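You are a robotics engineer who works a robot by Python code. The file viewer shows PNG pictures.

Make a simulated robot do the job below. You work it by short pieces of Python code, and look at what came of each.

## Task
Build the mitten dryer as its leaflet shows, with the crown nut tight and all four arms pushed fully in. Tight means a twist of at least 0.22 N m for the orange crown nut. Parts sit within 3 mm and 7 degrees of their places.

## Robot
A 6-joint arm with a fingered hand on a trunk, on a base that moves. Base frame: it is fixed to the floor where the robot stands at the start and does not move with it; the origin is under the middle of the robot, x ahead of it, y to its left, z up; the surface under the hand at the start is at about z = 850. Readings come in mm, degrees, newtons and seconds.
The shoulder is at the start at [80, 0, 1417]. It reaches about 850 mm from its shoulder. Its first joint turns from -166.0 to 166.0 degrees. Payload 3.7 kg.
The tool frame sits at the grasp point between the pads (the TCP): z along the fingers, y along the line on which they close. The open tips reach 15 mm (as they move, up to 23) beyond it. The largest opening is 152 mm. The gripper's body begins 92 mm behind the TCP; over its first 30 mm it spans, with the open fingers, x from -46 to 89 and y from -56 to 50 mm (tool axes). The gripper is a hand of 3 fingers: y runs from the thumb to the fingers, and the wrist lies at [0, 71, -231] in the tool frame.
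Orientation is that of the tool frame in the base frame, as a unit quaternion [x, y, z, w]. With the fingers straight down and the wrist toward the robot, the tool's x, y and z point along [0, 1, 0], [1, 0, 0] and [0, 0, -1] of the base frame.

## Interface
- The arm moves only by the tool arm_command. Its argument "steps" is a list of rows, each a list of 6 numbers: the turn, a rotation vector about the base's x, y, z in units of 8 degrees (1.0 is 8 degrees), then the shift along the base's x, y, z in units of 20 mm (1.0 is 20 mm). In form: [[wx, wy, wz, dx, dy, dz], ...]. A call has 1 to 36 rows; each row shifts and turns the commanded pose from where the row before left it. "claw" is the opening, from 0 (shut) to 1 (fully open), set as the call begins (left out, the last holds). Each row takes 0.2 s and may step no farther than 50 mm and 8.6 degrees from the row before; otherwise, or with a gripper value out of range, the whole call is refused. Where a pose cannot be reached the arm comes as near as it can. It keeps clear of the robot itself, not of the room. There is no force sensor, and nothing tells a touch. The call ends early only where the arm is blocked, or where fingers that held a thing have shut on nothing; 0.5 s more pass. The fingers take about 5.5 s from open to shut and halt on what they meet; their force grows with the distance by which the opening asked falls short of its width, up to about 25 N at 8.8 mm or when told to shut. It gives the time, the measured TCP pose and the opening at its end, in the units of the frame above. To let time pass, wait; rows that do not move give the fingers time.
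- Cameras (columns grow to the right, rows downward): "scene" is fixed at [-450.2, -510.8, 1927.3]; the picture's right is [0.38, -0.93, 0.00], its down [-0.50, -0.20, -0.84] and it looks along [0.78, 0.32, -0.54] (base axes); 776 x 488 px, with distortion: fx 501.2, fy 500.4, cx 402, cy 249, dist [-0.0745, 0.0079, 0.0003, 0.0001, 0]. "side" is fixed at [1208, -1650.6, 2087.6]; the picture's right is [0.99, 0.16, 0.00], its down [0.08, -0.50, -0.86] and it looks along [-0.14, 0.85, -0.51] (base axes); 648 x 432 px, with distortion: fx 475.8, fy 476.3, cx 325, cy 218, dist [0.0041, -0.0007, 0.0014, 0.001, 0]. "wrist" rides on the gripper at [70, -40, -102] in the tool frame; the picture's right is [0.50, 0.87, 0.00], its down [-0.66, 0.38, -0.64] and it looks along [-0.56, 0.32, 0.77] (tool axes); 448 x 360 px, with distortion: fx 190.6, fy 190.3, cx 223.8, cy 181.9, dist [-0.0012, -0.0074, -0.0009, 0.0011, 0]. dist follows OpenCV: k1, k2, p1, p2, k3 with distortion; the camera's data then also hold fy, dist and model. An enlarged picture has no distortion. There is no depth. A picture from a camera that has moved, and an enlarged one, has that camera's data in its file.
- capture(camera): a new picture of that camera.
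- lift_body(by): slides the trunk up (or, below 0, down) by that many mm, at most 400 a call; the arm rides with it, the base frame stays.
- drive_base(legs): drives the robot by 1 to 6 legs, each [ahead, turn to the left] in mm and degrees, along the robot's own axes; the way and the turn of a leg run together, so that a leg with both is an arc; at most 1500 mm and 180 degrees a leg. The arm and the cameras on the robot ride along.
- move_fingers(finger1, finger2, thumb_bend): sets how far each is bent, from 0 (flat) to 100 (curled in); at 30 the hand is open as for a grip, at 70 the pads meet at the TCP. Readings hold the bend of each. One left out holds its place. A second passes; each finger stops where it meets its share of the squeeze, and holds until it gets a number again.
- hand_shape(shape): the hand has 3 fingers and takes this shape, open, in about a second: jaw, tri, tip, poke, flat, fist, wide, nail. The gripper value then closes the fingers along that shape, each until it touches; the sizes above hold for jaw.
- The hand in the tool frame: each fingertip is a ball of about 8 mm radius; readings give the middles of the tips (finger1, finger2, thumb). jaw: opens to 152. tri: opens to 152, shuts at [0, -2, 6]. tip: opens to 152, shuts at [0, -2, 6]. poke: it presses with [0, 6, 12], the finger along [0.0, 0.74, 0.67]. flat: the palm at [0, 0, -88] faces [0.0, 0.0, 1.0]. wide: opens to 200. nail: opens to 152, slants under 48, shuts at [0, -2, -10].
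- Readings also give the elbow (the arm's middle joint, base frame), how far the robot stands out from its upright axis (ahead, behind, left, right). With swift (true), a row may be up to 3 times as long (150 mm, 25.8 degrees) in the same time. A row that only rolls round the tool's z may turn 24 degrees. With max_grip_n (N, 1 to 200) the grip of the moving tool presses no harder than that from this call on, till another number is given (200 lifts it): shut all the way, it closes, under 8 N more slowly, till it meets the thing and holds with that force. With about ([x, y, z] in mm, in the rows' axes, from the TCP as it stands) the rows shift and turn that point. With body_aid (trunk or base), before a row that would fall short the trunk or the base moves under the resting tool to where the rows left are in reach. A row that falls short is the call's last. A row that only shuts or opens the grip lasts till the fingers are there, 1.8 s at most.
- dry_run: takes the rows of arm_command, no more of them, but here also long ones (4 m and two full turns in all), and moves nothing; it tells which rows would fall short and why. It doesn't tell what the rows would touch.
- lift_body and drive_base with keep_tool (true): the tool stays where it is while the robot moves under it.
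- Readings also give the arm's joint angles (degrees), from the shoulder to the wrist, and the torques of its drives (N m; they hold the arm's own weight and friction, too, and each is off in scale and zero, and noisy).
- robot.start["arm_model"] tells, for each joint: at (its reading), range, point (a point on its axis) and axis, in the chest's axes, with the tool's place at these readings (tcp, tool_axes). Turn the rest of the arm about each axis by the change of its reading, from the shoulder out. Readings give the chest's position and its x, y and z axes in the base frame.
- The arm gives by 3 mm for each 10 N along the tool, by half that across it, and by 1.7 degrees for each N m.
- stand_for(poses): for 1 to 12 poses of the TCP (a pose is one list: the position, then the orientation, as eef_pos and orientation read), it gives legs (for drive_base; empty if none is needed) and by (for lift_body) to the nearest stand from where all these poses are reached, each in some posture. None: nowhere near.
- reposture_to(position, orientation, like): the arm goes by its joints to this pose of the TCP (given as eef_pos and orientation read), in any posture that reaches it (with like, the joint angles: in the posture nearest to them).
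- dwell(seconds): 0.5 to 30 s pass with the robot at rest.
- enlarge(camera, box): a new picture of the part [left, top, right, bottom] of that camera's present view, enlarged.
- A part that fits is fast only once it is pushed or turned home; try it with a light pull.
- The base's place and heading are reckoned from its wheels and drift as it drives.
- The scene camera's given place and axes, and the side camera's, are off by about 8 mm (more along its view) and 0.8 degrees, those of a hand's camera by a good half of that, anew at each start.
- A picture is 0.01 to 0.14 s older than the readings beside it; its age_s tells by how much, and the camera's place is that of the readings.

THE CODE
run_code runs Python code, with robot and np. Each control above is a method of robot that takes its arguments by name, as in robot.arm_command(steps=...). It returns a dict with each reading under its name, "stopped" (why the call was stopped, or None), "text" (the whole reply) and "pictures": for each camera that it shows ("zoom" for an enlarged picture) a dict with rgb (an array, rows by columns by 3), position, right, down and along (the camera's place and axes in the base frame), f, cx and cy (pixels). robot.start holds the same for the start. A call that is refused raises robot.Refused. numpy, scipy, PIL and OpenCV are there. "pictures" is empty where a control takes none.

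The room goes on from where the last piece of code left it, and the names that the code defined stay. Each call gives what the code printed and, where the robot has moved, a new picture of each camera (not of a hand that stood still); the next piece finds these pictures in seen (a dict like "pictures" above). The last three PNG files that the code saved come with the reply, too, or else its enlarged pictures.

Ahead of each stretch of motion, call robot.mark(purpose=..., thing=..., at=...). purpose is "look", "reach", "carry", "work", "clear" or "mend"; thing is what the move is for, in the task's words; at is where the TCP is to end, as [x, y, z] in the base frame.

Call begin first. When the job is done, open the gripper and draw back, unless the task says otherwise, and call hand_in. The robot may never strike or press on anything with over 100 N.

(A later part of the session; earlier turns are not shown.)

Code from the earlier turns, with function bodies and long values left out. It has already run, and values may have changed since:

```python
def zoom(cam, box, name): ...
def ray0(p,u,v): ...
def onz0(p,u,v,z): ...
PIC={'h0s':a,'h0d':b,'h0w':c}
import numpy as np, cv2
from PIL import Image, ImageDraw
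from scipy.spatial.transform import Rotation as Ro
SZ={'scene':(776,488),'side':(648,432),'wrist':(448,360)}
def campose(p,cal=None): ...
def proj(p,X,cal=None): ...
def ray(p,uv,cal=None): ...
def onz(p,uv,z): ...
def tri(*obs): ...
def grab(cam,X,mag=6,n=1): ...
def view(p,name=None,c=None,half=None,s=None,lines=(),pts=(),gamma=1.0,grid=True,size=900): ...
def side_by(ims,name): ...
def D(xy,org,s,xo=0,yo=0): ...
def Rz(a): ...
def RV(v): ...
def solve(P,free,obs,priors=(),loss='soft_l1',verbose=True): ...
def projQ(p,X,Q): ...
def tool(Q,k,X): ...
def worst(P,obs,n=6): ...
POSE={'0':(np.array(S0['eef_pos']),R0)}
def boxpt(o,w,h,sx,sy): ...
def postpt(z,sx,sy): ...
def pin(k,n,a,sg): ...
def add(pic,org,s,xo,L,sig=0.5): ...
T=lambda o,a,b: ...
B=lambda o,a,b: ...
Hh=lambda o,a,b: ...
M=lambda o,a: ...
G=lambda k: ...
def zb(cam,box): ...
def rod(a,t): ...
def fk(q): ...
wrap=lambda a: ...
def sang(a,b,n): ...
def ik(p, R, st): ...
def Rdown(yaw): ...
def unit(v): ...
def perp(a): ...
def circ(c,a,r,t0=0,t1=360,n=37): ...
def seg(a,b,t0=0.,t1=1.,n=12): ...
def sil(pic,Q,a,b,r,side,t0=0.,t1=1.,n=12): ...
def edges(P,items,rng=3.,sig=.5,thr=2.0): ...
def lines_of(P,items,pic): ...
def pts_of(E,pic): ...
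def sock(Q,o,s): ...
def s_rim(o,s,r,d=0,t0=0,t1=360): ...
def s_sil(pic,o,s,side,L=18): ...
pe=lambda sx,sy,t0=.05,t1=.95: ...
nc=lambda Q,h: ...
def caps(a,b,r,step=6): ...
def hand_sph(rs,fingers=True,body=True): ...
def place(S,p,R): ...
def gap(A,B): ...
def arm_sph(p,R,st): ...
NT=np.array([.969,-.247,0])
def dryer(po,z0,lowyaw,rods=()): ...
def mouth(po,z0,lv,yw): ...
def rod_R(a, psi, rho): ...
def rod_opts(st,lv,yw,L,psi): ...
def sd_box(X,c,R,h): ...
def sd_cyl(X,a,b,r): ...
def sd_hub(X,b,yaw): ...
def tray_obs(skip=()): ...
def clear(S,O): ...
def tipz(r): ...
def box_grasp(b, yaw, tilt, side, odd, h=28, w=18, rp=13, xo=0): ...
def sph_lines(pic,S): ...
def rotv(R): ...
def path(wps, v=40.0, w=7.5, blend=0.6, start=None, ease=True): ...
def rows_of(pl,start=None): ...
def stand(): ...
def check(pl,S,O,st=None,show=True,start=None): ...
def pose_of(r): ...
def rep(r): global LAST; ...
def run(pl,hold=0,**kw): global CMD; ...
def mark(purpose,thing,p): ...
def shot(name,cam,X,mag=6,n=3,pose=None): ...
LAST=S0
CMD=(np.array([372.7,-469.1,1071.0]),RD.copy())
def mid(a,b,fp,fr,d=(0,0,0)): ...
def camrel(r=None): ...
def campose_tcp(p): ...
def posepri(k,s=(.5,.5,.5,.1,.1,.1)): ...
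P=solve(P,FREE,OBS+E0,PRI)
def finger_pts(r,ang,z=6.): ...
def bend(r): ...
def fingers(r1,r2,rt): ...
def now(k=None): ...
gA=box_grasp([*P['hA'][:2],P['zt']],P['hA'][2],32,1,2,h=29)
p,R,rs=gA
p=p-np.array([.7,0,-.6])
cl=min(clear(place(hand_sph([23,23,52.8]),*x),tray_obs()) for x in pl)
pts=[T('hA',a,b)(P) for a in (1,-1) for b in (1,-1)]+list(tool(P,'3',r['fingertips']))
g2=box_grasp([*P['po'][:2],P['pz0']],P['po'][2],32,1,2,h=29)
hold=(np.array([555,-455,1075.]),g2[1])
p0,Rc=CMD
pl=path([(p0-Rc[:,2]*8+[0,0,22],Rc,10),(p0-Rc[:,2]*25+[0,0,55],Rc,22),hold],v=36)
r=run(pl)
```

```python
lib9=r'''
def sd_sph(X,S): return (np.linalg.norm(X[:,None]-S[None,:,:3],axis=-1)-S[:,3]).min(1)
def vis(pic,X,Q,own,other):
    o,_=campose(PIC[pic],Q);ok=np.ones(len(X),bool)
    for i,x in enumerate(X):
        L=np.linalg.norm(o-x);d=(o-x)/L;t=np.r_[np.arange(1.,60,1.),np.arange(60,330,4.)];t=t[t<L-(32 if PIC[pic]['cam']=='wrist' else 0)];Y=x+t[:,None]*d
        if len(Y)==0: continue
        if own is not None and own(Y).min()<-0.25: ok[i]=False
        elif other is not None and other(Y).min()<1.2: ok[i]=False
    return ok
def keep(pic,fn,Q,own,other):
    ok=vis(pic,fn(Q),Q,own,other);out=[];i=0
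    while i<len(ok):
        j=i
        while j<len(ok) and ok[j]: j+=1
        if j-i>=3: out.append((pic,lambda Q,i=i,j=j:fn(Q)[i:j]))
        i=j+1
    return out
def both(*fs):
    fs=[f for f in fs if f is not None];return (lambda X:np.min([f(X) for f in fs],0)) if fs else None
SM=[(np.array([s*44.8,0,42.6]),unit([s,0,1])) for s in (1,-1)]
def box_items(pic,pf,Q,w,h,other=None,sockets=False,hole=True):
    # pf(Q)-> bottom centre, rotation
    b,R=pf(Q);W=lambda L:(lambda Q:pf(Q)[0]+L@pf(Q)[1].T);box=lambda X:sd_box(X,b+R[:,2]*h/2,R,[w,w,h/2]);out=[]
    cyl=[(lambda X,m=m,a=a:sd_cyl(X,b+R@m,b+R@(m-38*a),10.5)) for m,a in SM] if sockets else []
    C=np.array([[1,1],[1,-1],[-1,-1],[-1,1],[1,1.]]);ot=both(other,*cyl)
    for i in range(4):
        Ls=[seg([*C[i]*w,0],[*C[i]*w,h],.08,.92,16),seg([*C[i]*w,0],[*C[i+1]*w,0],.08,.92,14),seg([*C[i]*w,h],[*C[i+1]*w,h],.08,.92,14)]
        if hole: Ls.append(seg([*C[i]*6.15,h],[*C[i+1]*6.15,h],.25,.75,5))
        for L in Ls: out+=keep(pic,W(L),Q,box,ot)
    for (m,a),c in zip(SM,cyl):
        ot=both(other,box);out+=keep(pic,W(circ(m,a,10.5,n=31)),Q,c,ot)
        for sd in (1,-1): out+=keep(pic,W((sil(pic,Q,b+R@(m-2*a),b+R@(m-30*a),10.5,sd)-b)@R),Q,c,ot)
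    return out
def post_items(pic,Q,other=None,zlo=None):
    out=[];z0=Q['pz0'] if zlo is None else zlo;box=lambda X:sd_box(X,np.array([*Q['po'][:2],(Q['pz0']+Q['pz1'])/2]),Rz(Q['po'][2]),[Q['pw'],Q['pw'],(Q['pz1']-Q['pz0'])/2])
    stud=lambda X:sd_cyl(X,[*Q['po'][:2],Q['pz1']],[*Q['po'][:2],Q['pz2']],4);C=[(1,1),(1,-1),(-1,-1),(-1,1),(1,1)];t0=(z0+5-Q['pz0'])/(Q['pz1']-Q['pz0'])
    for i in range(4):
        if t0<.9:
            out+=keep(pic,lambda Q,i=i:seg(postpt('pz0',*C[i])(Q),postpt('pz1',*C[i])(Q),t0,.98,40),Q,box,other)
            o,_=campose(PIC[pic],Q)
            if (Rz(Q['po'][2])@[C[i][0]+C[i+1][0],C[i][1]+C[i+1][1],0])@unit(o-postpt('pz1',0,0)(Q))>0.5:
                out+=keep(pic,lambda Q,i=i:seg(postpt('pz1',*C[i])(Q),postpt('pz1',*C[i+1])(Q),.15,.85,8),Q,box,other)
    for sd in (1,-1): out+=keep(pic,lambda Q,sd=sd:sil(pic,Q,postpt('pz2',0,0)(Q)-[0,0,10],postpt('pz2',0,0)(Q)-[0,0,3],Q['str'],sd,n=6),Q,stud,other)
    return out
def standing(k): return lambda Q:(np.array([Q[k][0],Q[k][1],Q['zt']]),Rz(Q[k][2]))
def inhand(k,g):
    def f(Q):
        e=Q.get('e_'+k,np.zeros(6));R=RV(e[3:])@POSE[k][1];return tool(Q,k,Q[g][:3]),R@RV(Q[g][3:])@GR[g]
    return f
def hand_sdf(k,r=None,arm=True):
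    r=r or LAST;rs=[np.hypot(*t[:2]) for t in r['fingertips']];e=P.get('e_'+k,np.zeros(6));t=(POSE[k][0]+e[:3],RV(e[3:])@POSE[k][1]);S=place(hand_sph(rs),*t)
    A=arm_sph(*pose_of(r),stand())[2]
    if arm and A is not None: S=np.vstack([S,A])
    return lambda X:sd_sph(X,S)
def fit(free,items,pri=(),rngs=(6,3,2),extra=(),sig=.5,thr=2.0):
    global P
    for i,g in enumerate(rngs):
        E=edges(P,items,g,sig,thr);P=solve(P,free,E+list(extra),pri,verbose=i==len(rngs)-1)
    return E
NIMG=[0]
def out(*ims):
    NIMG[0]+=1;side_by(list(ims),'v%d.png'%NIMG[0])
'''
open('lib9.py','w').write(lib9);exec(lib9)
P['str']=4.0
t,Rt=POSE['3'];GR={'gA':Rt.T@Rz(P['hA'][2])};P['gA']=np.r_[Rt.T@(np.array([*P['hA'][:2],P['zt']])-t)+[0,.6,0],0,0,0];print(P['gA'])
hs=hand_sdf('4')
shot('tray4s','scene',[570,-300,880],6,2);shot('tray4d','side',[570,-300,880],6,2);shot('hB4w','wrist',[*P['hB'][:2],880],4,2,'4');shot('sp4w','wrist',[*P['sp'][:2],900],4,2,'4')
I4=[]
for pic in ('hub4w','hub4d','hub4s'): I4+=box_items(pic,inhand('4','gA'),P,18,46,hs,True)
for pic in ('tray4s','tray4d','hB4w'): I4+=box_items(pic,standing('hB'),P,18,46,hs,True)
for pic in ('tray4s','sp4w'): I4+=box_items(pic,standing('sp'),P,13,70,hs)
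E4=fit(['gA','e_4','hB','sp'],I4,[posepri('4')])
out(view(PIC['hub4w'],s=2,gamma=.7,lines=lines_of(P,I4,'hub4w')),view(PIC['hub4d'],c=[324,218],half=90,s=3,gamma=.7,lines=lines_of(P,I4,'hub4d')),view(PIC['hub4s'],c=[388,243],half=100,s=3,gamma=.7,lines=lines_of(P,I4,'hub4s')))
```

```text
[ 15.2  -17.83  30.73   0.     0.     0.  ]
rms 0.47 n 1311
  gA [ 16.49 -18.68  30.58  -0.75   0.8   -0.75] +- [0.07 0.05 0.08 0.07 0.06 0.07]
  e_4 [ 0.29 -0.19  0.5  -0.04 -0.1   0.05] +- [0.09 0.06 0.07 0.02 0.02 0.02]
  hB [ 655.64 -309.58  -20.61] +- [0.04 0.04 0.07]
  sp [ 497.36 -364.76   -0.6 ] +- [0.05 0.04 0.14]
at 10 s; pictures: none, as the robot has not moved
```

```python
def out(*ims):
    NIMG[0]+=1;W=sum(i.width for i in ims);H=max(i.height for i in ims);O=Image.new('RGB',(W,H));x=0
    for i in ims: O.paste(i,(x,0));x+=i.width
    if W>1900: O=O.resize((1900,H*1900//W),Image.LANCZOS);print('shrunk by',1900/W)
    O.save('v%d.png'%NIMG[0])
out(view(PIC['hub4w'],c=[224,179],half=(130,150),s=2,gamma=.7,lines=lines_of(P,I4,'hub4w')),view(PIC['hub4d'],c=[324,218],half=85,s=3,gamma=.7,lines=lines_of(P,I4,'hub4d')),view(PIC['hub4s'],c=[388,243],half=90,s=3,gamma=.7,lines=lines_of(P,I4,'hub4s')))
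HS=hand_sph([20,20,20])
def rod_opts(st,lv,yw,L,psi,rods,gs=(58,)):
    m,a=mouth(P['po'],P['pz0'],lv,yw);low=yw if lv==0 else yw+90
    ob=dryer(P['po'],P['pz0'],low,rods);g=L-gs[0]-28;res=[]
    for rho in range(-120,121,10):
        R=rod_R(a,psi,rho);mm=99;gg=99
        for d in (0,45):
            p=m+a*(g+d)-R[:,2]*6;mg,q,A=arm_sph(p,R,st)
            if mg<0: mm=-1;break
            Hs=np.vstack([place(HS,p,R),A]);mm=min(mm,mg);gg=min(gg,gap(Hs,ob),(Hs[:,2]-Hs[:,3]).min()-870)
        if mm>5 and gg>10: res.append((rho,round(mm),round(gg)))
    return res
for st in ([0,-380,1417,-20],[0,-380,1300,-20],[-5,-410,1330,-20]):
    st=np.array(st,float);print(st)
    for yw in (-7,173): print('  ',yw,rod_opts(st,0,yw,190,180,[(0,yw+180,190)],(80,)))
    for yw in (83,263): print('  ',yw,rod_opts(st,1,yw,135,180,[(1,yw+180,135),(0,-7,190),(0,173,190)]))
    print('   picks',[round(arm_sph(P[k]+unit(P['e'+k]-P[k])*70+[0,0,6],Rdown(165.6),st)[0]) for k in ('b1','r1','b2','r2')])
```

```text
[   0. -380. 1417.  -20.]
   -7 [(-70, 32, 24), (-60, 53, 16)]
   173 [(60, 30, 19), (70, 33, 25), (80, 36, 33), (90, 36, 33)]
   83 []
   263 []
   picks [44, 38, 42, -99]
[   0. -380. 1300.  -20.]
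   -7 [(-80, 43, 33), (-70, 49, 24), (-60, 44, 16)]
   173 [(60, 12, 19), (70, 16, 25), (80, 22, 32), (90, 31, 25)]
   83 []
   263 []
   picks [24, 33, 33, 27]
[  -5. -410. 1330.  -20.]
   -7 [(-80, 34, 33), (-70, 52, 24), (-60, 48, 16)]
   173 [(60, 18, 19), (70, 22, 25), (80, 28, 33), (90, 35, 33)]
   83 []
   263 []
   picks [30, 41, 40, -99]
at 10 s; pictures: v2.png
```

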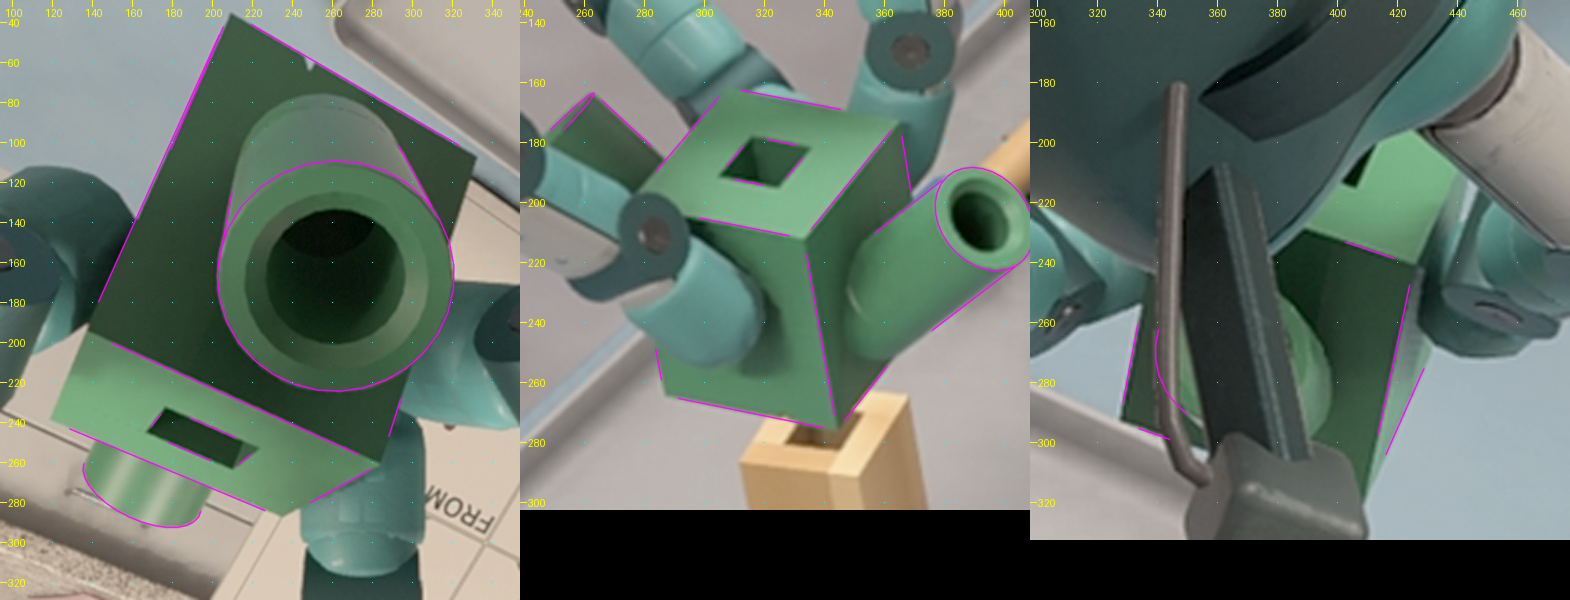

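```python
def dryer_obs(rods=(),low=None,top=True,po=None):
    po=P['po'] if po is None else po;z0=P['pz0'];low=po[2] if low is None else low;c=lambda z:np.array([po[0],po[1],z]);O={}
    O['foot']=lambda X:np.minimum(sd_cyl(X,c(850),c(z0),17),sd_cyl(X,c(850),c(865),85));O['table']=lambda X:X[:,2]-858
    O['h0']=lambda X:sd_hub(X,c(z0),low);O['spc']=lambda X:sd_box(X,c(z0+81),Rz(low),[13,13,35])
    if top: O['h1']=lambda X:sd_hub(X,c(z0+116),low+90);O['nut']=lambda X:sd_cyl(X,c(z0+162),c(z0+197),17)
    for lv,yw,L in rods:
        m,a=mouth(po,z0,lv,yw);O['rod%d'%(yw%360)]=lambda X,m=m,a=a,L=L:np.minimum(sd_cyl(X,m,m+(L-28)*a,6),np.linalg.norm(X-m-(L-28)*a,axis=1)-11)
    return O
HS=hand_sph([16,16,20])
def rod_opts(st,lv,yw,L,psi,rods,gb=54):
    m,a=mouth(P['po'],P['pz0'],lv,yw);O=dryer_obs(rods,yw if lv==0 else yw+90);g=L-gb-28;res=[]
    for rho in range(-120,121,15):
        R=rod_R(a,psi,rho);mm=99;gg=(99,'')
        for d in (0,45):
            p=m+a*(g+d)-R@[0,-5,6];mg,q,A=arm_sph(p,R,st)
            if mg<0: mm=-1;break
            mm=min(mm,mg);gg=min(gg,clear(np.vstack([place(HS,p,R),A]),O))
        if mm>3 and gg[0]>3: res.append((rho,round(mm),round(gg[0]),gg[1]))
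    return res
for st in ([0,-380,1417,-20],[0,-380,1330,-20]):
    st=np.array(st,float);print(st)
    for low in (-7,83):
        for yw in (low,low+180): print('  low',yw,rod_opts(st,0,yw,190,180,[(0,yw+180,190)],75))
        for yw in (low+90,low+270): print('  up ',yw,rod_opts(st,1,yw,135,180,[(1,yw+180,135),(0,low,190),(0,low+180,190)]))
```

```text
[   0. -380. 1417.  -20.]
  low -7 [(-60, 54, 16, 'h1')]
  low 173 [(45, 23, 6, 'h1'), (60, 29, 30, 'h1'), (75, 35, 39, 'h1'), (90, 36, 45, 'table'), (105, 16, 4, 'table')]
  up  83 [(-120, 40, 18, 'h1'), (-105, 34, 18, 'h1'), (-90, 31, 18, 'h1'), (-75, 11, 14, 'nut')]
  up  263 [(0, 31, 6, 'nut'), (15, 41, 17, 'nut'), (30, 40, 18, 'h1'), (45, 44, 18, 'h1'), (60, 54, 18, 'h1'), (75, 43, 18, 'h1'), (90, 22, 18, 'h1')]
  low 83 [(-120, 57, 49, 'h0'), (-105, 51, 49, 'h1'), (-90, 45, 40, 'h1'), (-75, 24, 28, 'h1'), (-60, 6, 16, 'h1')]
  low 263 [(45, 64, 6, 'h1'), (60, 55, 30, 'h1'), (75, 30, 39, 'h1')]
  up  173 [(15, 3, 17, 'nut'), (30, 12, 18, 'h1'), (45, 15, 18, 'h1'), (60, 18, 18, 'h1'), (75, 25, 18, 'h1'), (90, 38, 18, 'h1'), (105, 22, 18, 'h1')]
  up  353 [(-90, 22, 18, 'h1'), (-75, 50, 14, 'nut'), (-60, 44, 4, 'nut'), (0, 15, 6, 'nut')]
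[   0. -380. 1330.  -20.]
  low -7 [(-75, 49, 28, 'h1'), (-60, 48, 16, 'h1')]
  low 173 [(45, 13, 6, 'h1'), (60, 17, 30, 'h1'), (75, 25, 39, 'h1'), (90, 38, 45, 'table'), (105, 22, 4, 'table')]
  up  83 [(-120, 24, 18, 'h1'), (-105, 20, 18, 'h1'), (-90, 20, 18, 'h1')]
  up  263 [(0, 30, 6, 'nut'), (15, 36, 17, 'nut'), (30, 31, 18, 'h1'), (45, 33, 18, 'h1'), (60, 41, 18, 'h1'), (75, 47, 18, 'h1'), (90, 32, 18, 'h1'), (105, 6, 18, 'h1')]
  low 83 [(-120, 40, 49, 'h0'), (-105, 33, 49, 'h1'), (-90, 31, 40, 'h1'), (-75, 13, 28, 'h1')]
  low 263 [(45, 48, 6, 'h1'), (60, 56, 30, 'h1'), (75, 40, 39, 'h1')]
  up  173 [(75, 7, 18, 'h1'), (90, 17, 18, 'h1'), (105, 33, 18, 'h1'), (120, 14, 18, 'h1')]
  up  353 [(-90, 43, 18, 'h1'), (-75, 38, 14, 'nut'), (-60, 30, 4, 'nut'), (0, 8, 6, 'nut'), (15, 4, 17, 'nut')]
at 10 s; pictures: none, as the robot has not moved
```

```python
mark('carry','lower hub',g2[0])
r=rep(robot.drive_base(legs=[[0,-89],[372,0]],keep_tool=True));print(r['stands out'])
x,y,h=r['robot x, y, heading'];n=NT[:2]@[x,y];print('n',n)
if r['stopped'] is None and n+max(r['stands out'][0],r['stands out'][3])<430:
    r=rep(robot.drive_base(legs=[[0,-16-h]],keep_tool=True));print(r['stands out'])
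now('5')
```

```text
t 30.8 stopped None | pos [ 548.3 -471.  1075.3] err [ -6.7 -16.    0.3] rot err [ 0.08  0.1  -1.32] | w 33.6 bend [69.0, 69.0, 52.0] tips [[8.7, 5.0, 5.9], [-9.9, 5.7, 5.1], [0.1, -41.8, 6.6]] 
   q [-100.1, 32.6, 0.0, 92.7, -49.0, -102.7, -81.9] tau [-0.44, 13.53, 0.78, 2.84, -0.51, 0.68, 0.08] chest [-1.7, -372.6, 1416.5] [1.5, -374.5, -90.9]
[268.0, 268.0, 583.0, 304.0]
n 93.955
t 41.9 stopped None | pos [ 549.  -459.3 1074.7] err [-6.  -4.3 -0.3] rot err [0.03 0.14 0.1 ] | w 33.6 bend [69.0, 69.0, 52.0] tips [[8.7, 5.0, 5.9], [-9.9, 5.7, 5.1], [0.1, -41.8, 6.6]] 
   q [-18.0, 20.8, 0.0, 114.4, -46.9, -105.2, -93.4] tau [-0.18, 11.13, 0.79, 3.67, -0.26, 0.81, 0.01] chest [-2.2, -372.9, 1416.6] [-2.4, -371.9, -15.1]
[584.0, 268.0, 304.0, 304.0]
cam tcp [ 548.83 -459.36 1074.93] - cmd [-6.17 -4.36 -0.07] [0.03 0.18 0.01]
at 42 s; pictures: scene, wrist, side
```

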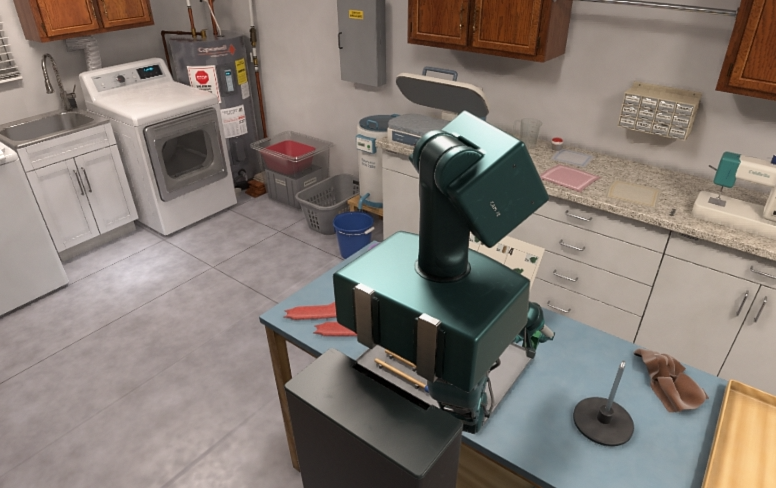

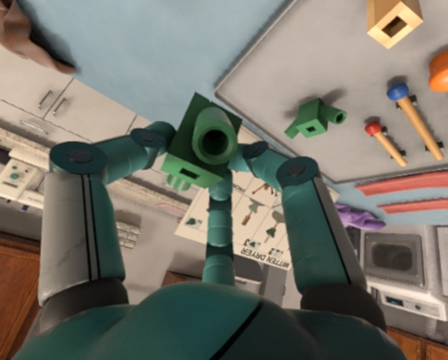

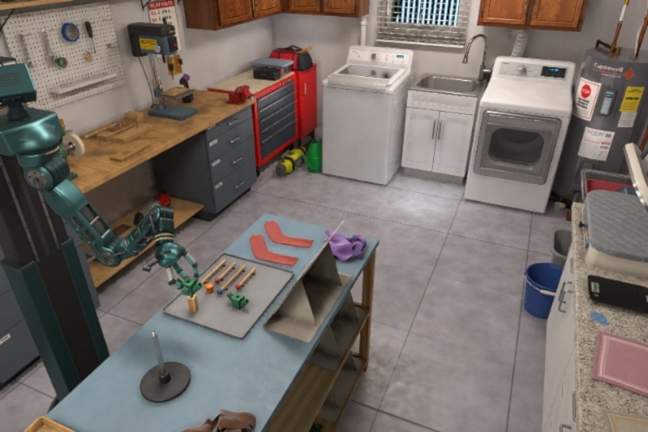

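```python
hs=hand_sdf('5');c=tool(P,'5',[3,-18,11])
shot('hub5w','wrist',c,2.6,2,'5');shot('hub5d','side',c,6,2);shot('hB5w','wrist',[*P['hB'][:2],880],4,2,'5');shot('sp5w','wrist',[*P['sp'][:2],900],4,2,'5')
def coarse(free,items,pri=(),rngs=(16,12,8,6)):
    global P
    for g in rngs: P=solve(P,free,edges(P,items,g,1.,6.),pri,loss='cauchy',verbose=False)
P['e_5'][:2]=[6,4]
def items5():
    I=box_items('hub5w',inhand('5','gA'),P,18,46,hand_sdf('5'),True)+box_items('hub5d',inhand('5','gA'),P,18,46,hand_sdf('5'),True)
    return I+box_items('hB5w',standing('hB'),P,18,46,None,True)+box_items('sp5w',standing('sp'),P,13,70)
I5=items5()
out(view(PIC['hub5d'],c=[324,218],half=95,s=3,gamma=.7,lines=lines_of(P,I5,'hub5d')),view(PIC['hB5w'],s=1,lines=lines_of(P,I5,'hB5w')),view(PIC['sp5w'],s=1,lines=lines_of(P,I5,'sp5w')))
```

```text
at 42 s; pictures: v3.png
```

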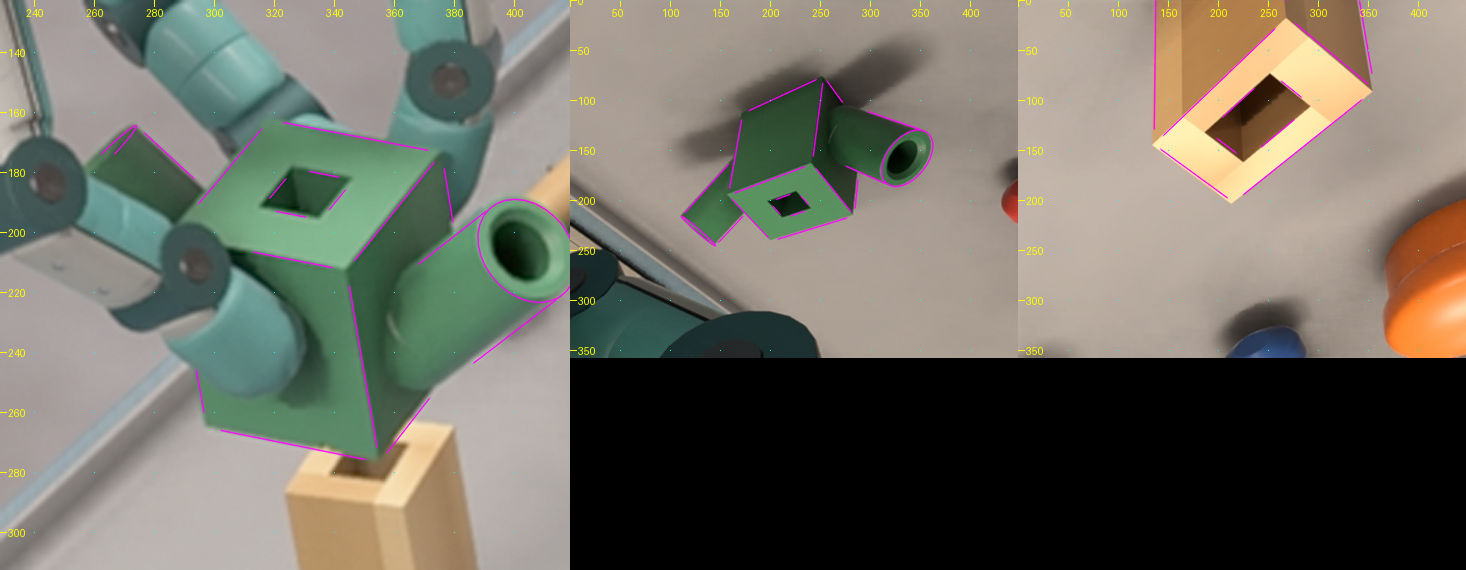

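```python
E5=fit(['gA','e_5'],I5,[posepri('5',(20,20,.5,.1,.1,3))])
e=P['e_5'].copy();t5=POSE['5'][0].copy()
ODO=dict(R=Rz(e[5]),c=t5,d=np.array([e[0],e[1],0.]))
lib10=r'''
def toW(p): return ODO['R']@(np.asarray(p,float)-ODO['c'])+ODO['c']+ODO['d']
def toB(p): return ODO['R'].T@(np.asarray(p,float)-ODO['c']-ODO['d'])+ODO['c']
def pose_of(r): return toW(r['eef_pos']),ODO['R']@Ro.from_quat(r['orientation']).as_matrix()
def stand(): return np.array([*toW(LAST['chest position']),LAST['robot x, y, heading'][2]+rotv(ODO['R'])[2]])
def fixpic(q):
    q=dict(q);q['position']=toW(q['position'])
    for k in ('right','down','along'): q[k]=ODO['R']@q[k]
    return q
def grab(cam,X,mag=6,n=1):
    fx=fixpic if cam=='wrist' else dict
    p=fx(robot.capture(camera=cam)['pictures'][cam]); p['cam']=cam
    o,R=campose(p); Y=(np.asarray(X,float)-o)@R; x,y=Y[0]/Y[2],Y[1]/Y[2]
    k=p.get('dist',np.zeros(5)); r2=x*x+y*y; s=1+k[0]*r2+k[1]*r2*r2
    u,v=p['cx']+p['f']*x*s,p['cy']+p['f']*y*s
    W,H=SZ[cam]; w,h=W/mag,H/mag
    l=float(np.clip(u-w/2,0,W-w)); t=float(np.clip(v-h/2,0,H-h))
    box=[int(round(l)),int(round(t)),min(W,int(round(l+w))),min(H,int(round(t+h)))];ims=[]
    for i in range(n):
        q=fx(robot.enlarge(camera=cam,box=box)['pictures']['zoom']); ims.append(q['rgb'].astype(float))
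    q['rgb']=np.mean(ims,0).round().astype(np.uint8); q['cam']=cam
    return q
def rows_of(pl,start=None):
    p0,R0_=start or CMD;rows=[];A=ODO['R'].T
    for p,R in pl: rows.append([float(x) for x in [*(A@rotv(R@R0_.T)/8),*(A@(p-p0)/20)]]);p0,R0_=p,R
    return rows
def now(k=None):
    t=campose_tcp(fixpic(robot.capture(camera='wrist')['pictures']['wrist']))
    if k: POSE[k]=t;P['e_'+k]=np.zeros(6);CMDS[k]=CMD
    print('cam tcp',t[0],'- cmd',t[0]-CMD[0],rotv(t[1]@CMD[1].T));return t
def mark(purpose,thing,p): robot.mark(purpose=purpose,thing=thing,at=[round(float(x),1) for x in toB(p)])
def truepose(k): e=P['e_'+k];return POSE[k][0]+e[:3],RV(e[3:])@POSE[k][1]
def cmd_for(k,g,b,R,base=None):
    # command that puts the held thing at (b,R), given where it was seen at pose k
    b0,R0_=inhand(k,g)(P);p0,Rc=base or CMDS[k];dR=R@R0_.T;return np.asarray(b,float)+dR@(p0-b0),dR@Rc
'''
open('lib10.py','w').write(lib10);exec(lib10)
CMDS={}
tp=truepose('5');CMD=(tp[0]-[.5,-.4,.3],RV([-.05,-.2,.1])@tp[1]);CMDS['5']=CMD
print(tp[0],inhand('5','gA')(P)[0],rotv(inhand('5','gA')(P)[1]))
above=cmd_for('5','gA',[*P['po'][:2],P['pz2']+9],Rz(P['po'][2]))
pl=path([mid(CMD,above,.55,.55,(0,0,24)),above],v=32)
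check(pl,np.vstack([hand_sph([11,11,42]),[[*P['gA'][:3],0]]]),tray_obs(['hA']))
print(robot.dry_run(steps=rows_of(pl))['text'])
```

```text
rms 0.53 n 689
  gA [ 16.6  -18.72  30.48  -0.79   0.9   -0.77] +- [0.06 0.05 0.06 0.07 0.06 0.07]
  e_5 [ 5.5   4.35  0.13 -0.03 -0.15  0.12] +- [0.08 0.13 0.12 0.02 0.04 0.02]
[ 554.32 -455.01 1075.07] [ 554.05 -473.85 1040.42] [ 0.38  0.64 -5.82]
[ 553. -464. 1079.] margin 10 [ -17.   21.  115.  -46. -105.  -94.] (149.9, 'sp') (190.6, 'top')
[ 552. -489. 1088.] margin 11 [ -13.   21.  117.  -44. -104.  -98.] (137.8, 'post') (192.8, 'top')
[ 550. -519. 1100.] margin 11 [  -8.   23.  118.  -42. -104. -101.] (116.2, 'post') (196.5, 'top')
[ 548. -549. 1111.] margin 12 [  -4.   24.  118.  -39. -103. -105.] (95.2, 'post') (201.4, 'top')
[ 546. -579. 1120.] margin 13 [   1.   26.  117.  -36. -102. -108.] (70.6, 'post') (206.5, 'top')
[ 544. -610. 1121.] margin 15 [   6.   27.  115.  -33. -100. -109.] (46.6, 'post') (210.0, 'top')
[ 542. -642. 1120.] margin 18 [  10.   28.  113.  -30.  -97. -111.] (31.0, 'post') (213.6, 'top')
[ 540. -669. 1119.] margin 20 [  14.   29.  110.  -28.  -95. -112.] (9.5, 'post') (217.4, 'top')
[ 539. -679. 1119.] margin 21 [  15.   30.  109.  -27.  -94. -112.] (8.7, 'post') (219.1, 'top')
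rows 9 min margin 10 hand (8.7, 'post') arm (190.6, 'top') max dq 5
every row is in reach
fingertips at the last pose, as now bent (base frame): [[531.0, -678.0, 1109.0], [547.0, -680.0, 1119.0], [531.0, -726.0, 1114.0]]
at 42 s; pictures: scene, wrist, side
```

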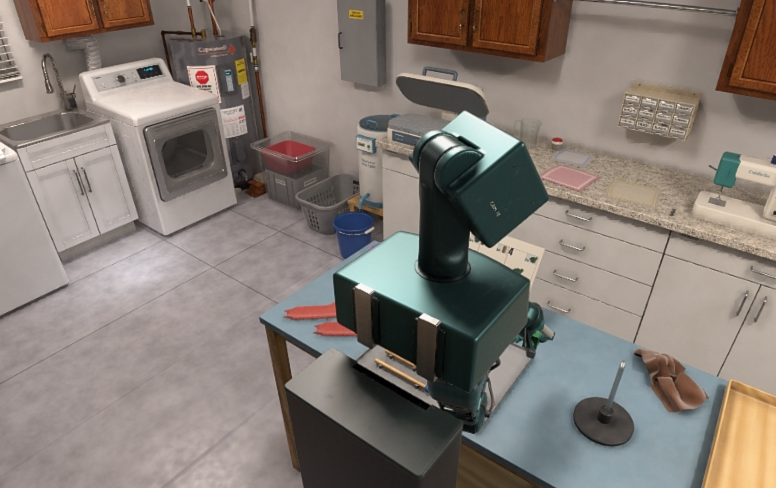

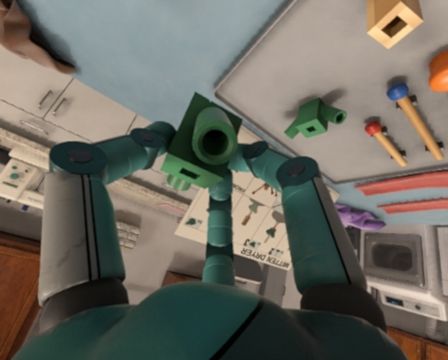

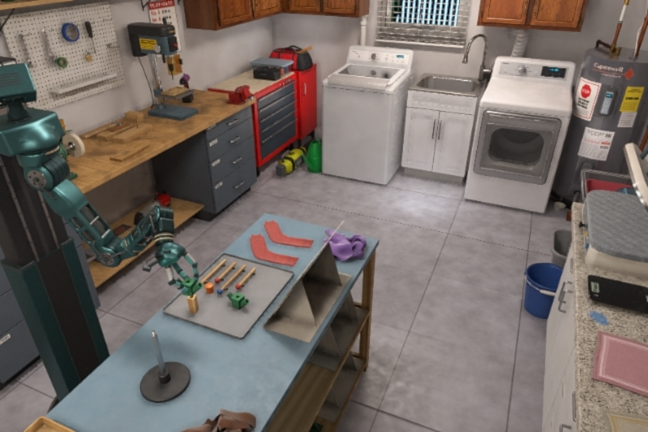

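```python
mark('carry','lower hub',g2[0]);r=run(pl);now('6')
top=postpt('pz2',0,0)(P)
shot('hub6w','wrist',top+[0,0,10],2.0,2,'6');shot('po6w','wrist',top-[0,0,45],2.6,2,'6');shot('hub6d','side',top-[0,0,20],6,3);shot('hub6s','scene',top-[0,0,20],6,3)
hs=hand_sdf('6');I6=[]
def held_sdf(k,g,w=18,h=46):
    b,R=inhand(k,g)(P)
    return (lambda X:sd_hub((X-b)@R,[0,0,0],0)) if w==18 else (lambda X:sd_box(X,b+R[:,2]*h/2,R,[w,w,h/2]))
for pic in ('hub6w','hub6d','hub6s'): I6+=box_items(pic,inhand('6','gA'),P,18,46,hs,True)
for pic in ('po6w','hub6d','hub6s'): I6+=post_items(pic,P,both(hs,held_sdf('6','gA')))
out(view(PIC['hub6w'],s=2,gamma=.7,lines=lines_of(P,I6,'hub6w')),view(PIC['po6w'],s=2,gamma=.7,lines=lines_of(P,I6,'po6w')))
out(view(PIC['hub6d'],c=top,half=(100,130),s=4,gamma=.7,lines=lines_of(P,I6,'hub6d')),view(PIC['hub6s'],c=top,half=(100,130),s=4,gamma=.7,lines=lines_of(P,I6,'hub6s')))
```

```text
t 44.2 stopped None | pos [ 541.87 -680.98 1118.6 ] err [ 2.71 -1.88 -0.06] rot err [-0.07  0.21 -0.06] | w 33.6 bend [69.0, 69.0, 52.0] tips [[8.7, 5.0, 5.9], [-9.9, 5.7, 5.1], [0.1, -41.8, 6.6]] 
   q [15.1, 30.3, 0.0, 108.2, -26.9, -93.8, -112.4] tau [-0.22, 12.43, 1.08, 3.46, -0.11, 1.01, 0.14] chest [-2.1, -372.8, 1416.6] [-2.4, -371.9, -15.1]
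cam tcp [ 542.67 -680.63 1119.33] - cmd [ 3.51 -1.53  0.67] [-0.05  0.27 -0.03]
at 44 s; pictures: scene, wrist, side, v4.png, v5.png
```

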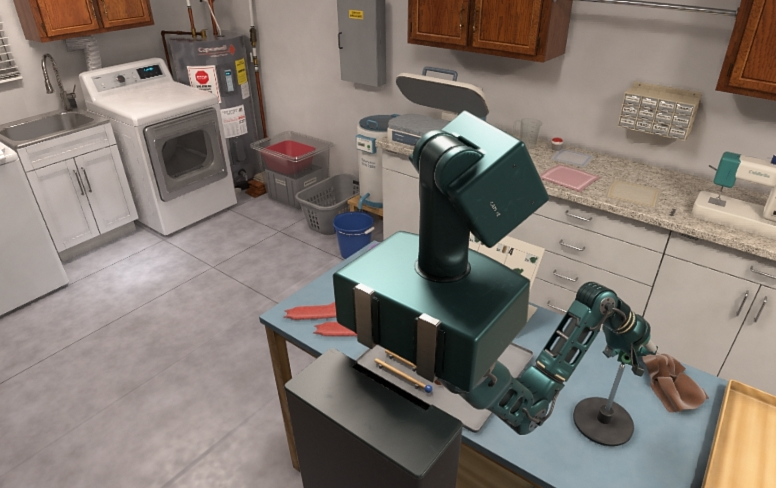

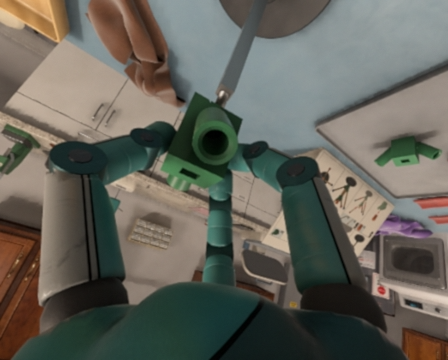

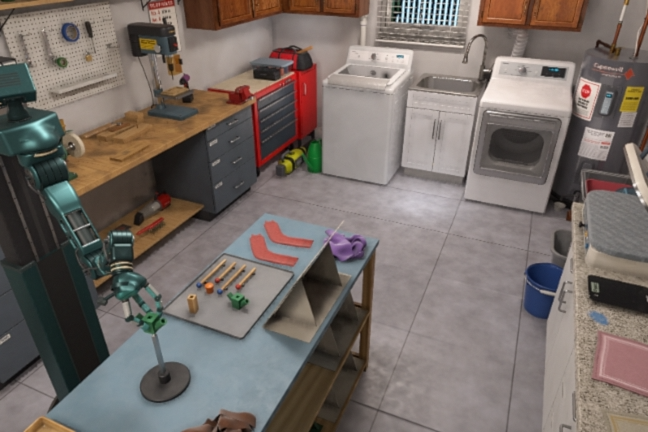

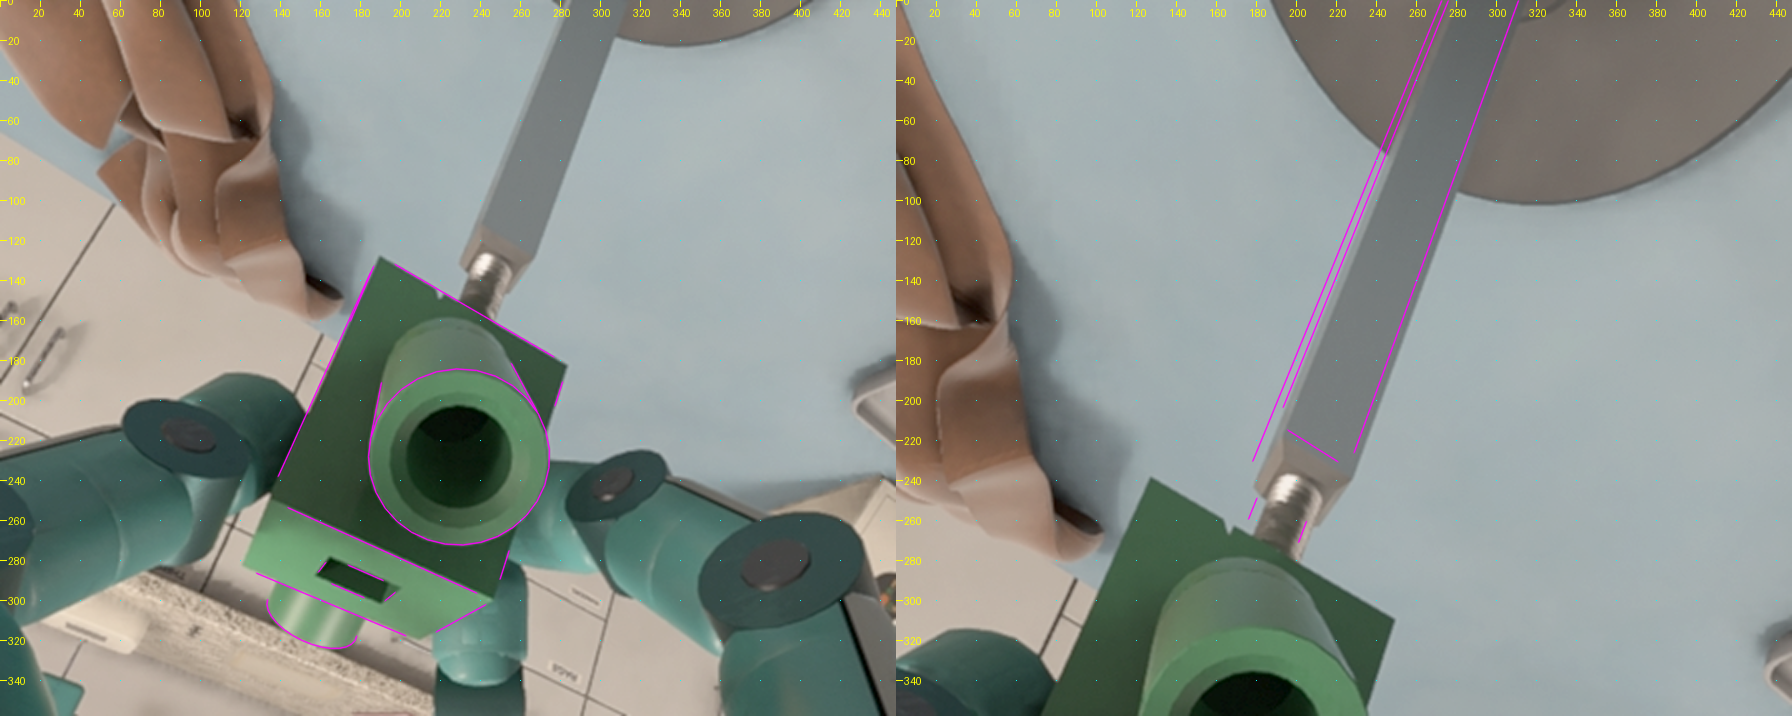

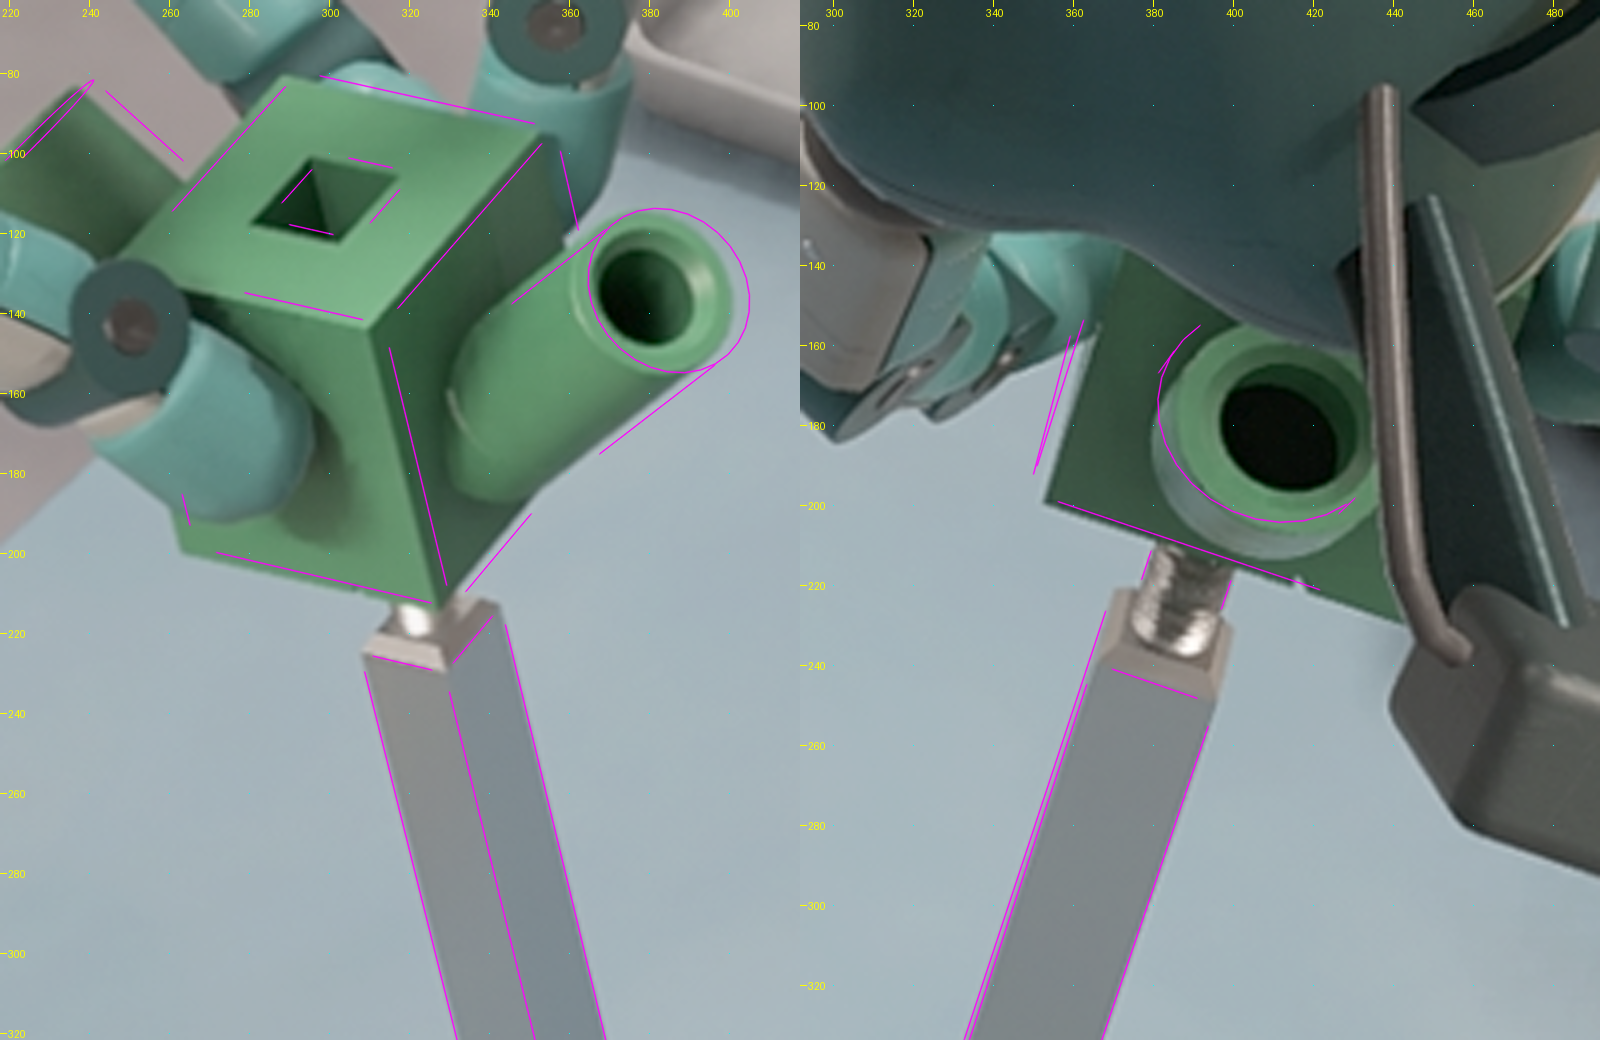

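```python
P['e_6'][:2]=[-2.5,-1]
I6=[i for i in I6 if not (i[0]=='hub6s' and np.allclose(i[1](P)[0][:2],postpt('pz1',1,1)(P)[:2],atol=.01))]
E6=fit(['gA','e_6','po','pw','pz1','str'],I6,[posepri('6',(5,5,1,.15,.15,.5))],rngs=(4,2.5,1.5),thr=1.0)
b,Rb=inhand('6','gA')(P);print('hub',b,rotv(Rb),'post',P['po'],'true-cmd',truepose('6')[0]-CMD[0])
out(view(PIC['po6w'],c=[220,200],half=(90,150),s=3,gamma=.7,lines=lines_of(P,I6,'po6w')),view(PIC['hub6d'],c=top,half=(75,110),s=4,gamma=.7,lines=lines_of(P,I6,'hub6d')),view(PIC['hub6s'],c=top,half=(75,110),s=4,gamma=.7,lines=lines_of(P,I6,'hub6s')))
```

```text
rms 0.33 n 734
  gA [ 16.45 -18.61  30.79  -0.87   0.83  -0.79] +- [0.09 0.06 0.12 0.08 0.08 0.09]
  e_6 [-1.71 -1.39  0.47 -0.08 -0.01  0.15] +- [0.13 0.06 0.09 0.04 0.09 0.12]
  po [ 539.42 -698.62   -6.89] +- [0.07 0.05 0.39]
  pw 6.04 +- 0.03
  pz1 1058.0 +- 0.1
  str 4.0 +- 0.04
hub [ 540.93 -701.14 1085.17] [-0.14 -0.02 -6.97] post [ 539.42 -698.62   -6.89] true-cmd [ 1.8  -2.92  1.14]
at 44 s; pictures: v6.png
```

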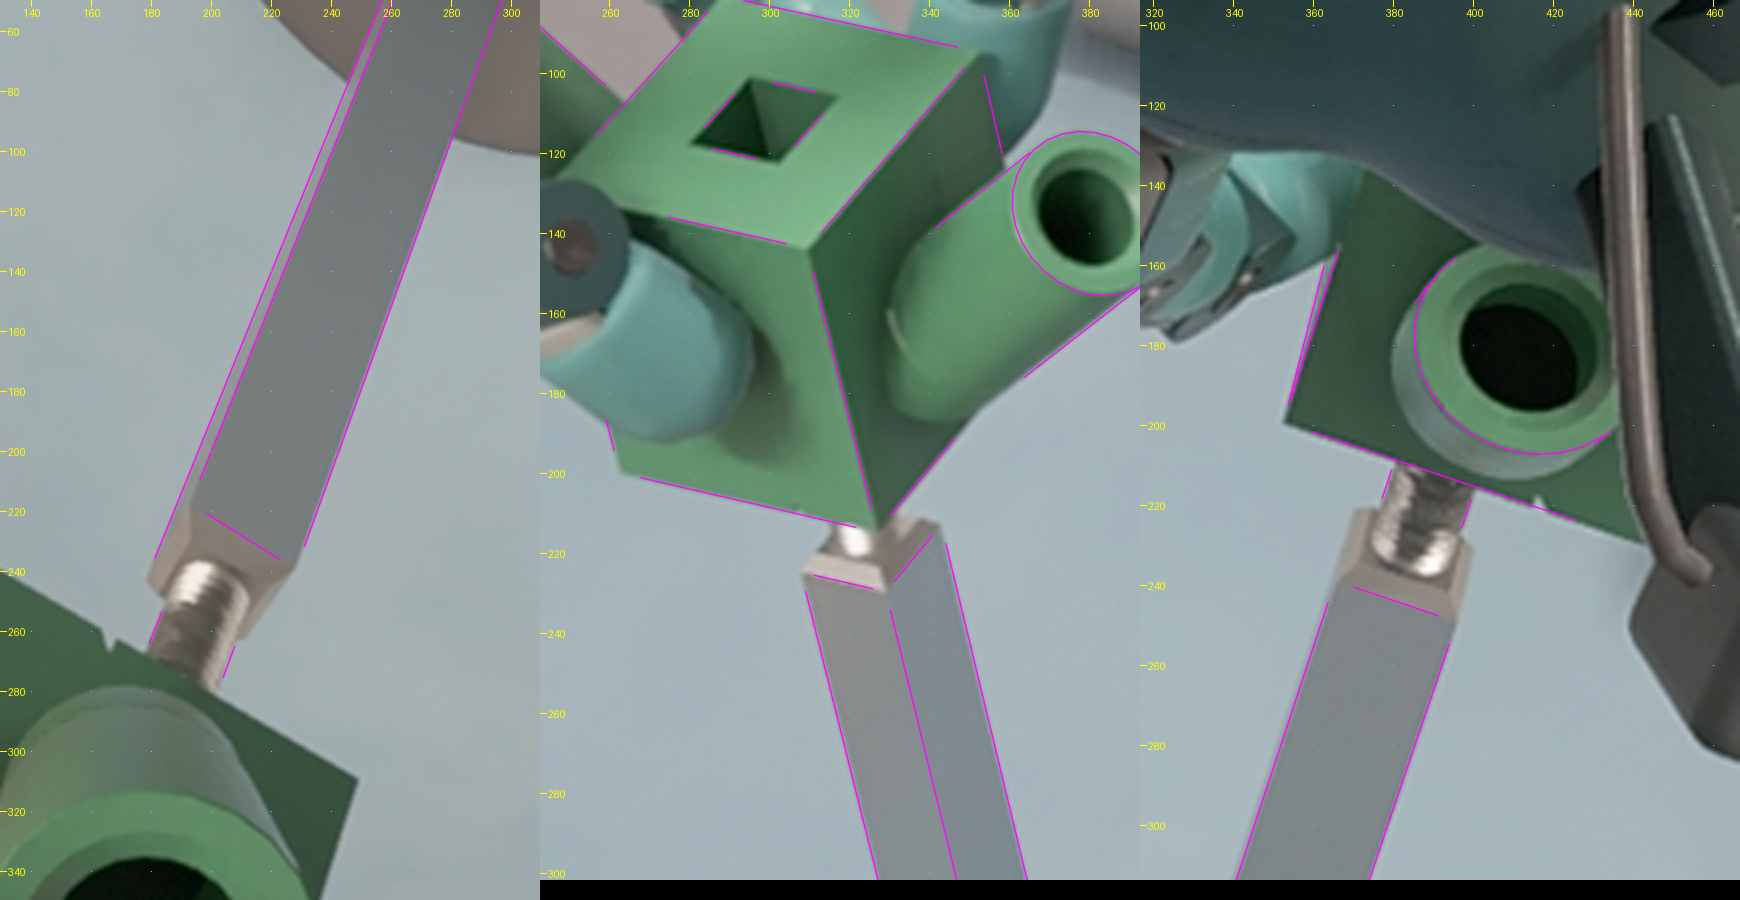

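```python
def onpost(k,g,z,yaw=0): return cmd_for(k,g,[*P['po'][:2],z],Rz(P['po'][2]+yaw))
def see_box(k,g,w=18,h=46,prev=None,zlo=None,show=True,rngs=(5,2.5,1.5),post=True):
    now(k)
    if prev: P['e_'+k]=P['e_'+prev].copy()
    b,Rb=inhand(k,g)(P);hs=hand_sdf(k);I=[]
    shot('w'+k,'wrist',b+[0,0,5],2.2,2,k);shot('d'+k,'side',b,6,2);shot('s'+k,'scene',b,6,2)
    pst=lambda X:sd_cyl(X,[*P['po'][:2],max(b[2]+h,900)],[*P['po'][:2],max(P['pz2'],b[2]+h+.1)],7)
    for c in 'wds':
        I+=box_items(c+k,inhand(k,g),P,w,h,both(hs,pst),w==18,hole=b[2]+h>P['pz2']+8)
        if post: I+=post_items(c+k,P,both(hs,held_sdf(k,g,w,h)),zlo)
    g0=P[g].copy();po0=P['po'].copy()
    fit([g,'e_'+k]+(['po'] if post else []),I,[posepri(k,(4,4,1,.15,.15,.3)),lambda Q:(Q[g]-g0)/3,lambda Q:(Q['po']-po0)/[1,1,.3]],rngs=rngs,thr=1.5)
    b,Rb=inhand(k,g)(P);print('held at',b,rotv(Rb),'off post',b[:2]-P['po'][:2],'true-cmd',truepose(k)[0]-CMD[0])
    if show: out(view(PIC['w'+k],c=[224,179],half=(150,170),s=2,gamma=.7,lines=lines_of(P,I,'w'+k)),*[view(PIC[c+k],c=b+[0,0,h/2],half=(90,115),s=3,gamma=.7,lines=lines_of(P,I,c+k)) for c in 'ds'])
    return I
pl=path([(*onpost('6','gA',1079),5),(*onpost('6','gA',1063),6)])
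r=run(pl);I=see_box('7','gA',prev='6')
```

```text
t 45.6 stopped None | pos [ 538.87 -677.38 1096.3 ] err [ 1.23 -0.73 -0.24] rot err [ 0.17  0.42 -0.15] | w 33.6 bend [69.0, 69.0, 52.0] tips [[8.7, 5.0, 5.9], [-9.9, 5.7, 5.1], [0.1, -41.8, 6.6]] 
   q [15.1, 27.7, 0.0, 107.3, -26.7, -91.1, -110.8] tau [-0.12, 12.15, 0.95, 3.54, 0.0, 0.83, 0.09] chest [-2.1, -373.1, 1416.6] [-2.4, -371.9, -15.1]
cam tcp [ 539.14 -679.31 1097.18] - cmd [ 1.51 -2.65  0.64] [ 0.21  0.36 -0.27]
rms 0.37 n 641
  gA [ 16.46 -18.54  30.74  -0.96   0.85  -0.79] +- [0.09 0.05 0.12 0.08 0.08 0.1 ]
  e_7 [-0.97  0.04  0.03 -0.05  0.01  0.12] +- [0.14 0.07 0.1  0.07 0.1  0.12]
  po [ 539.55 -698.73   -7.08] +- [0.11 0.07 0.26]
held at [ 537.98 -698.06 1062.48] [ 0.36  0.14 -7.1 ] off post [-1.57  0.67] true-cmd [ 0.54 -2.61  0.67]
at 46 s; pictures: scene, wrist, side, v7.png
```

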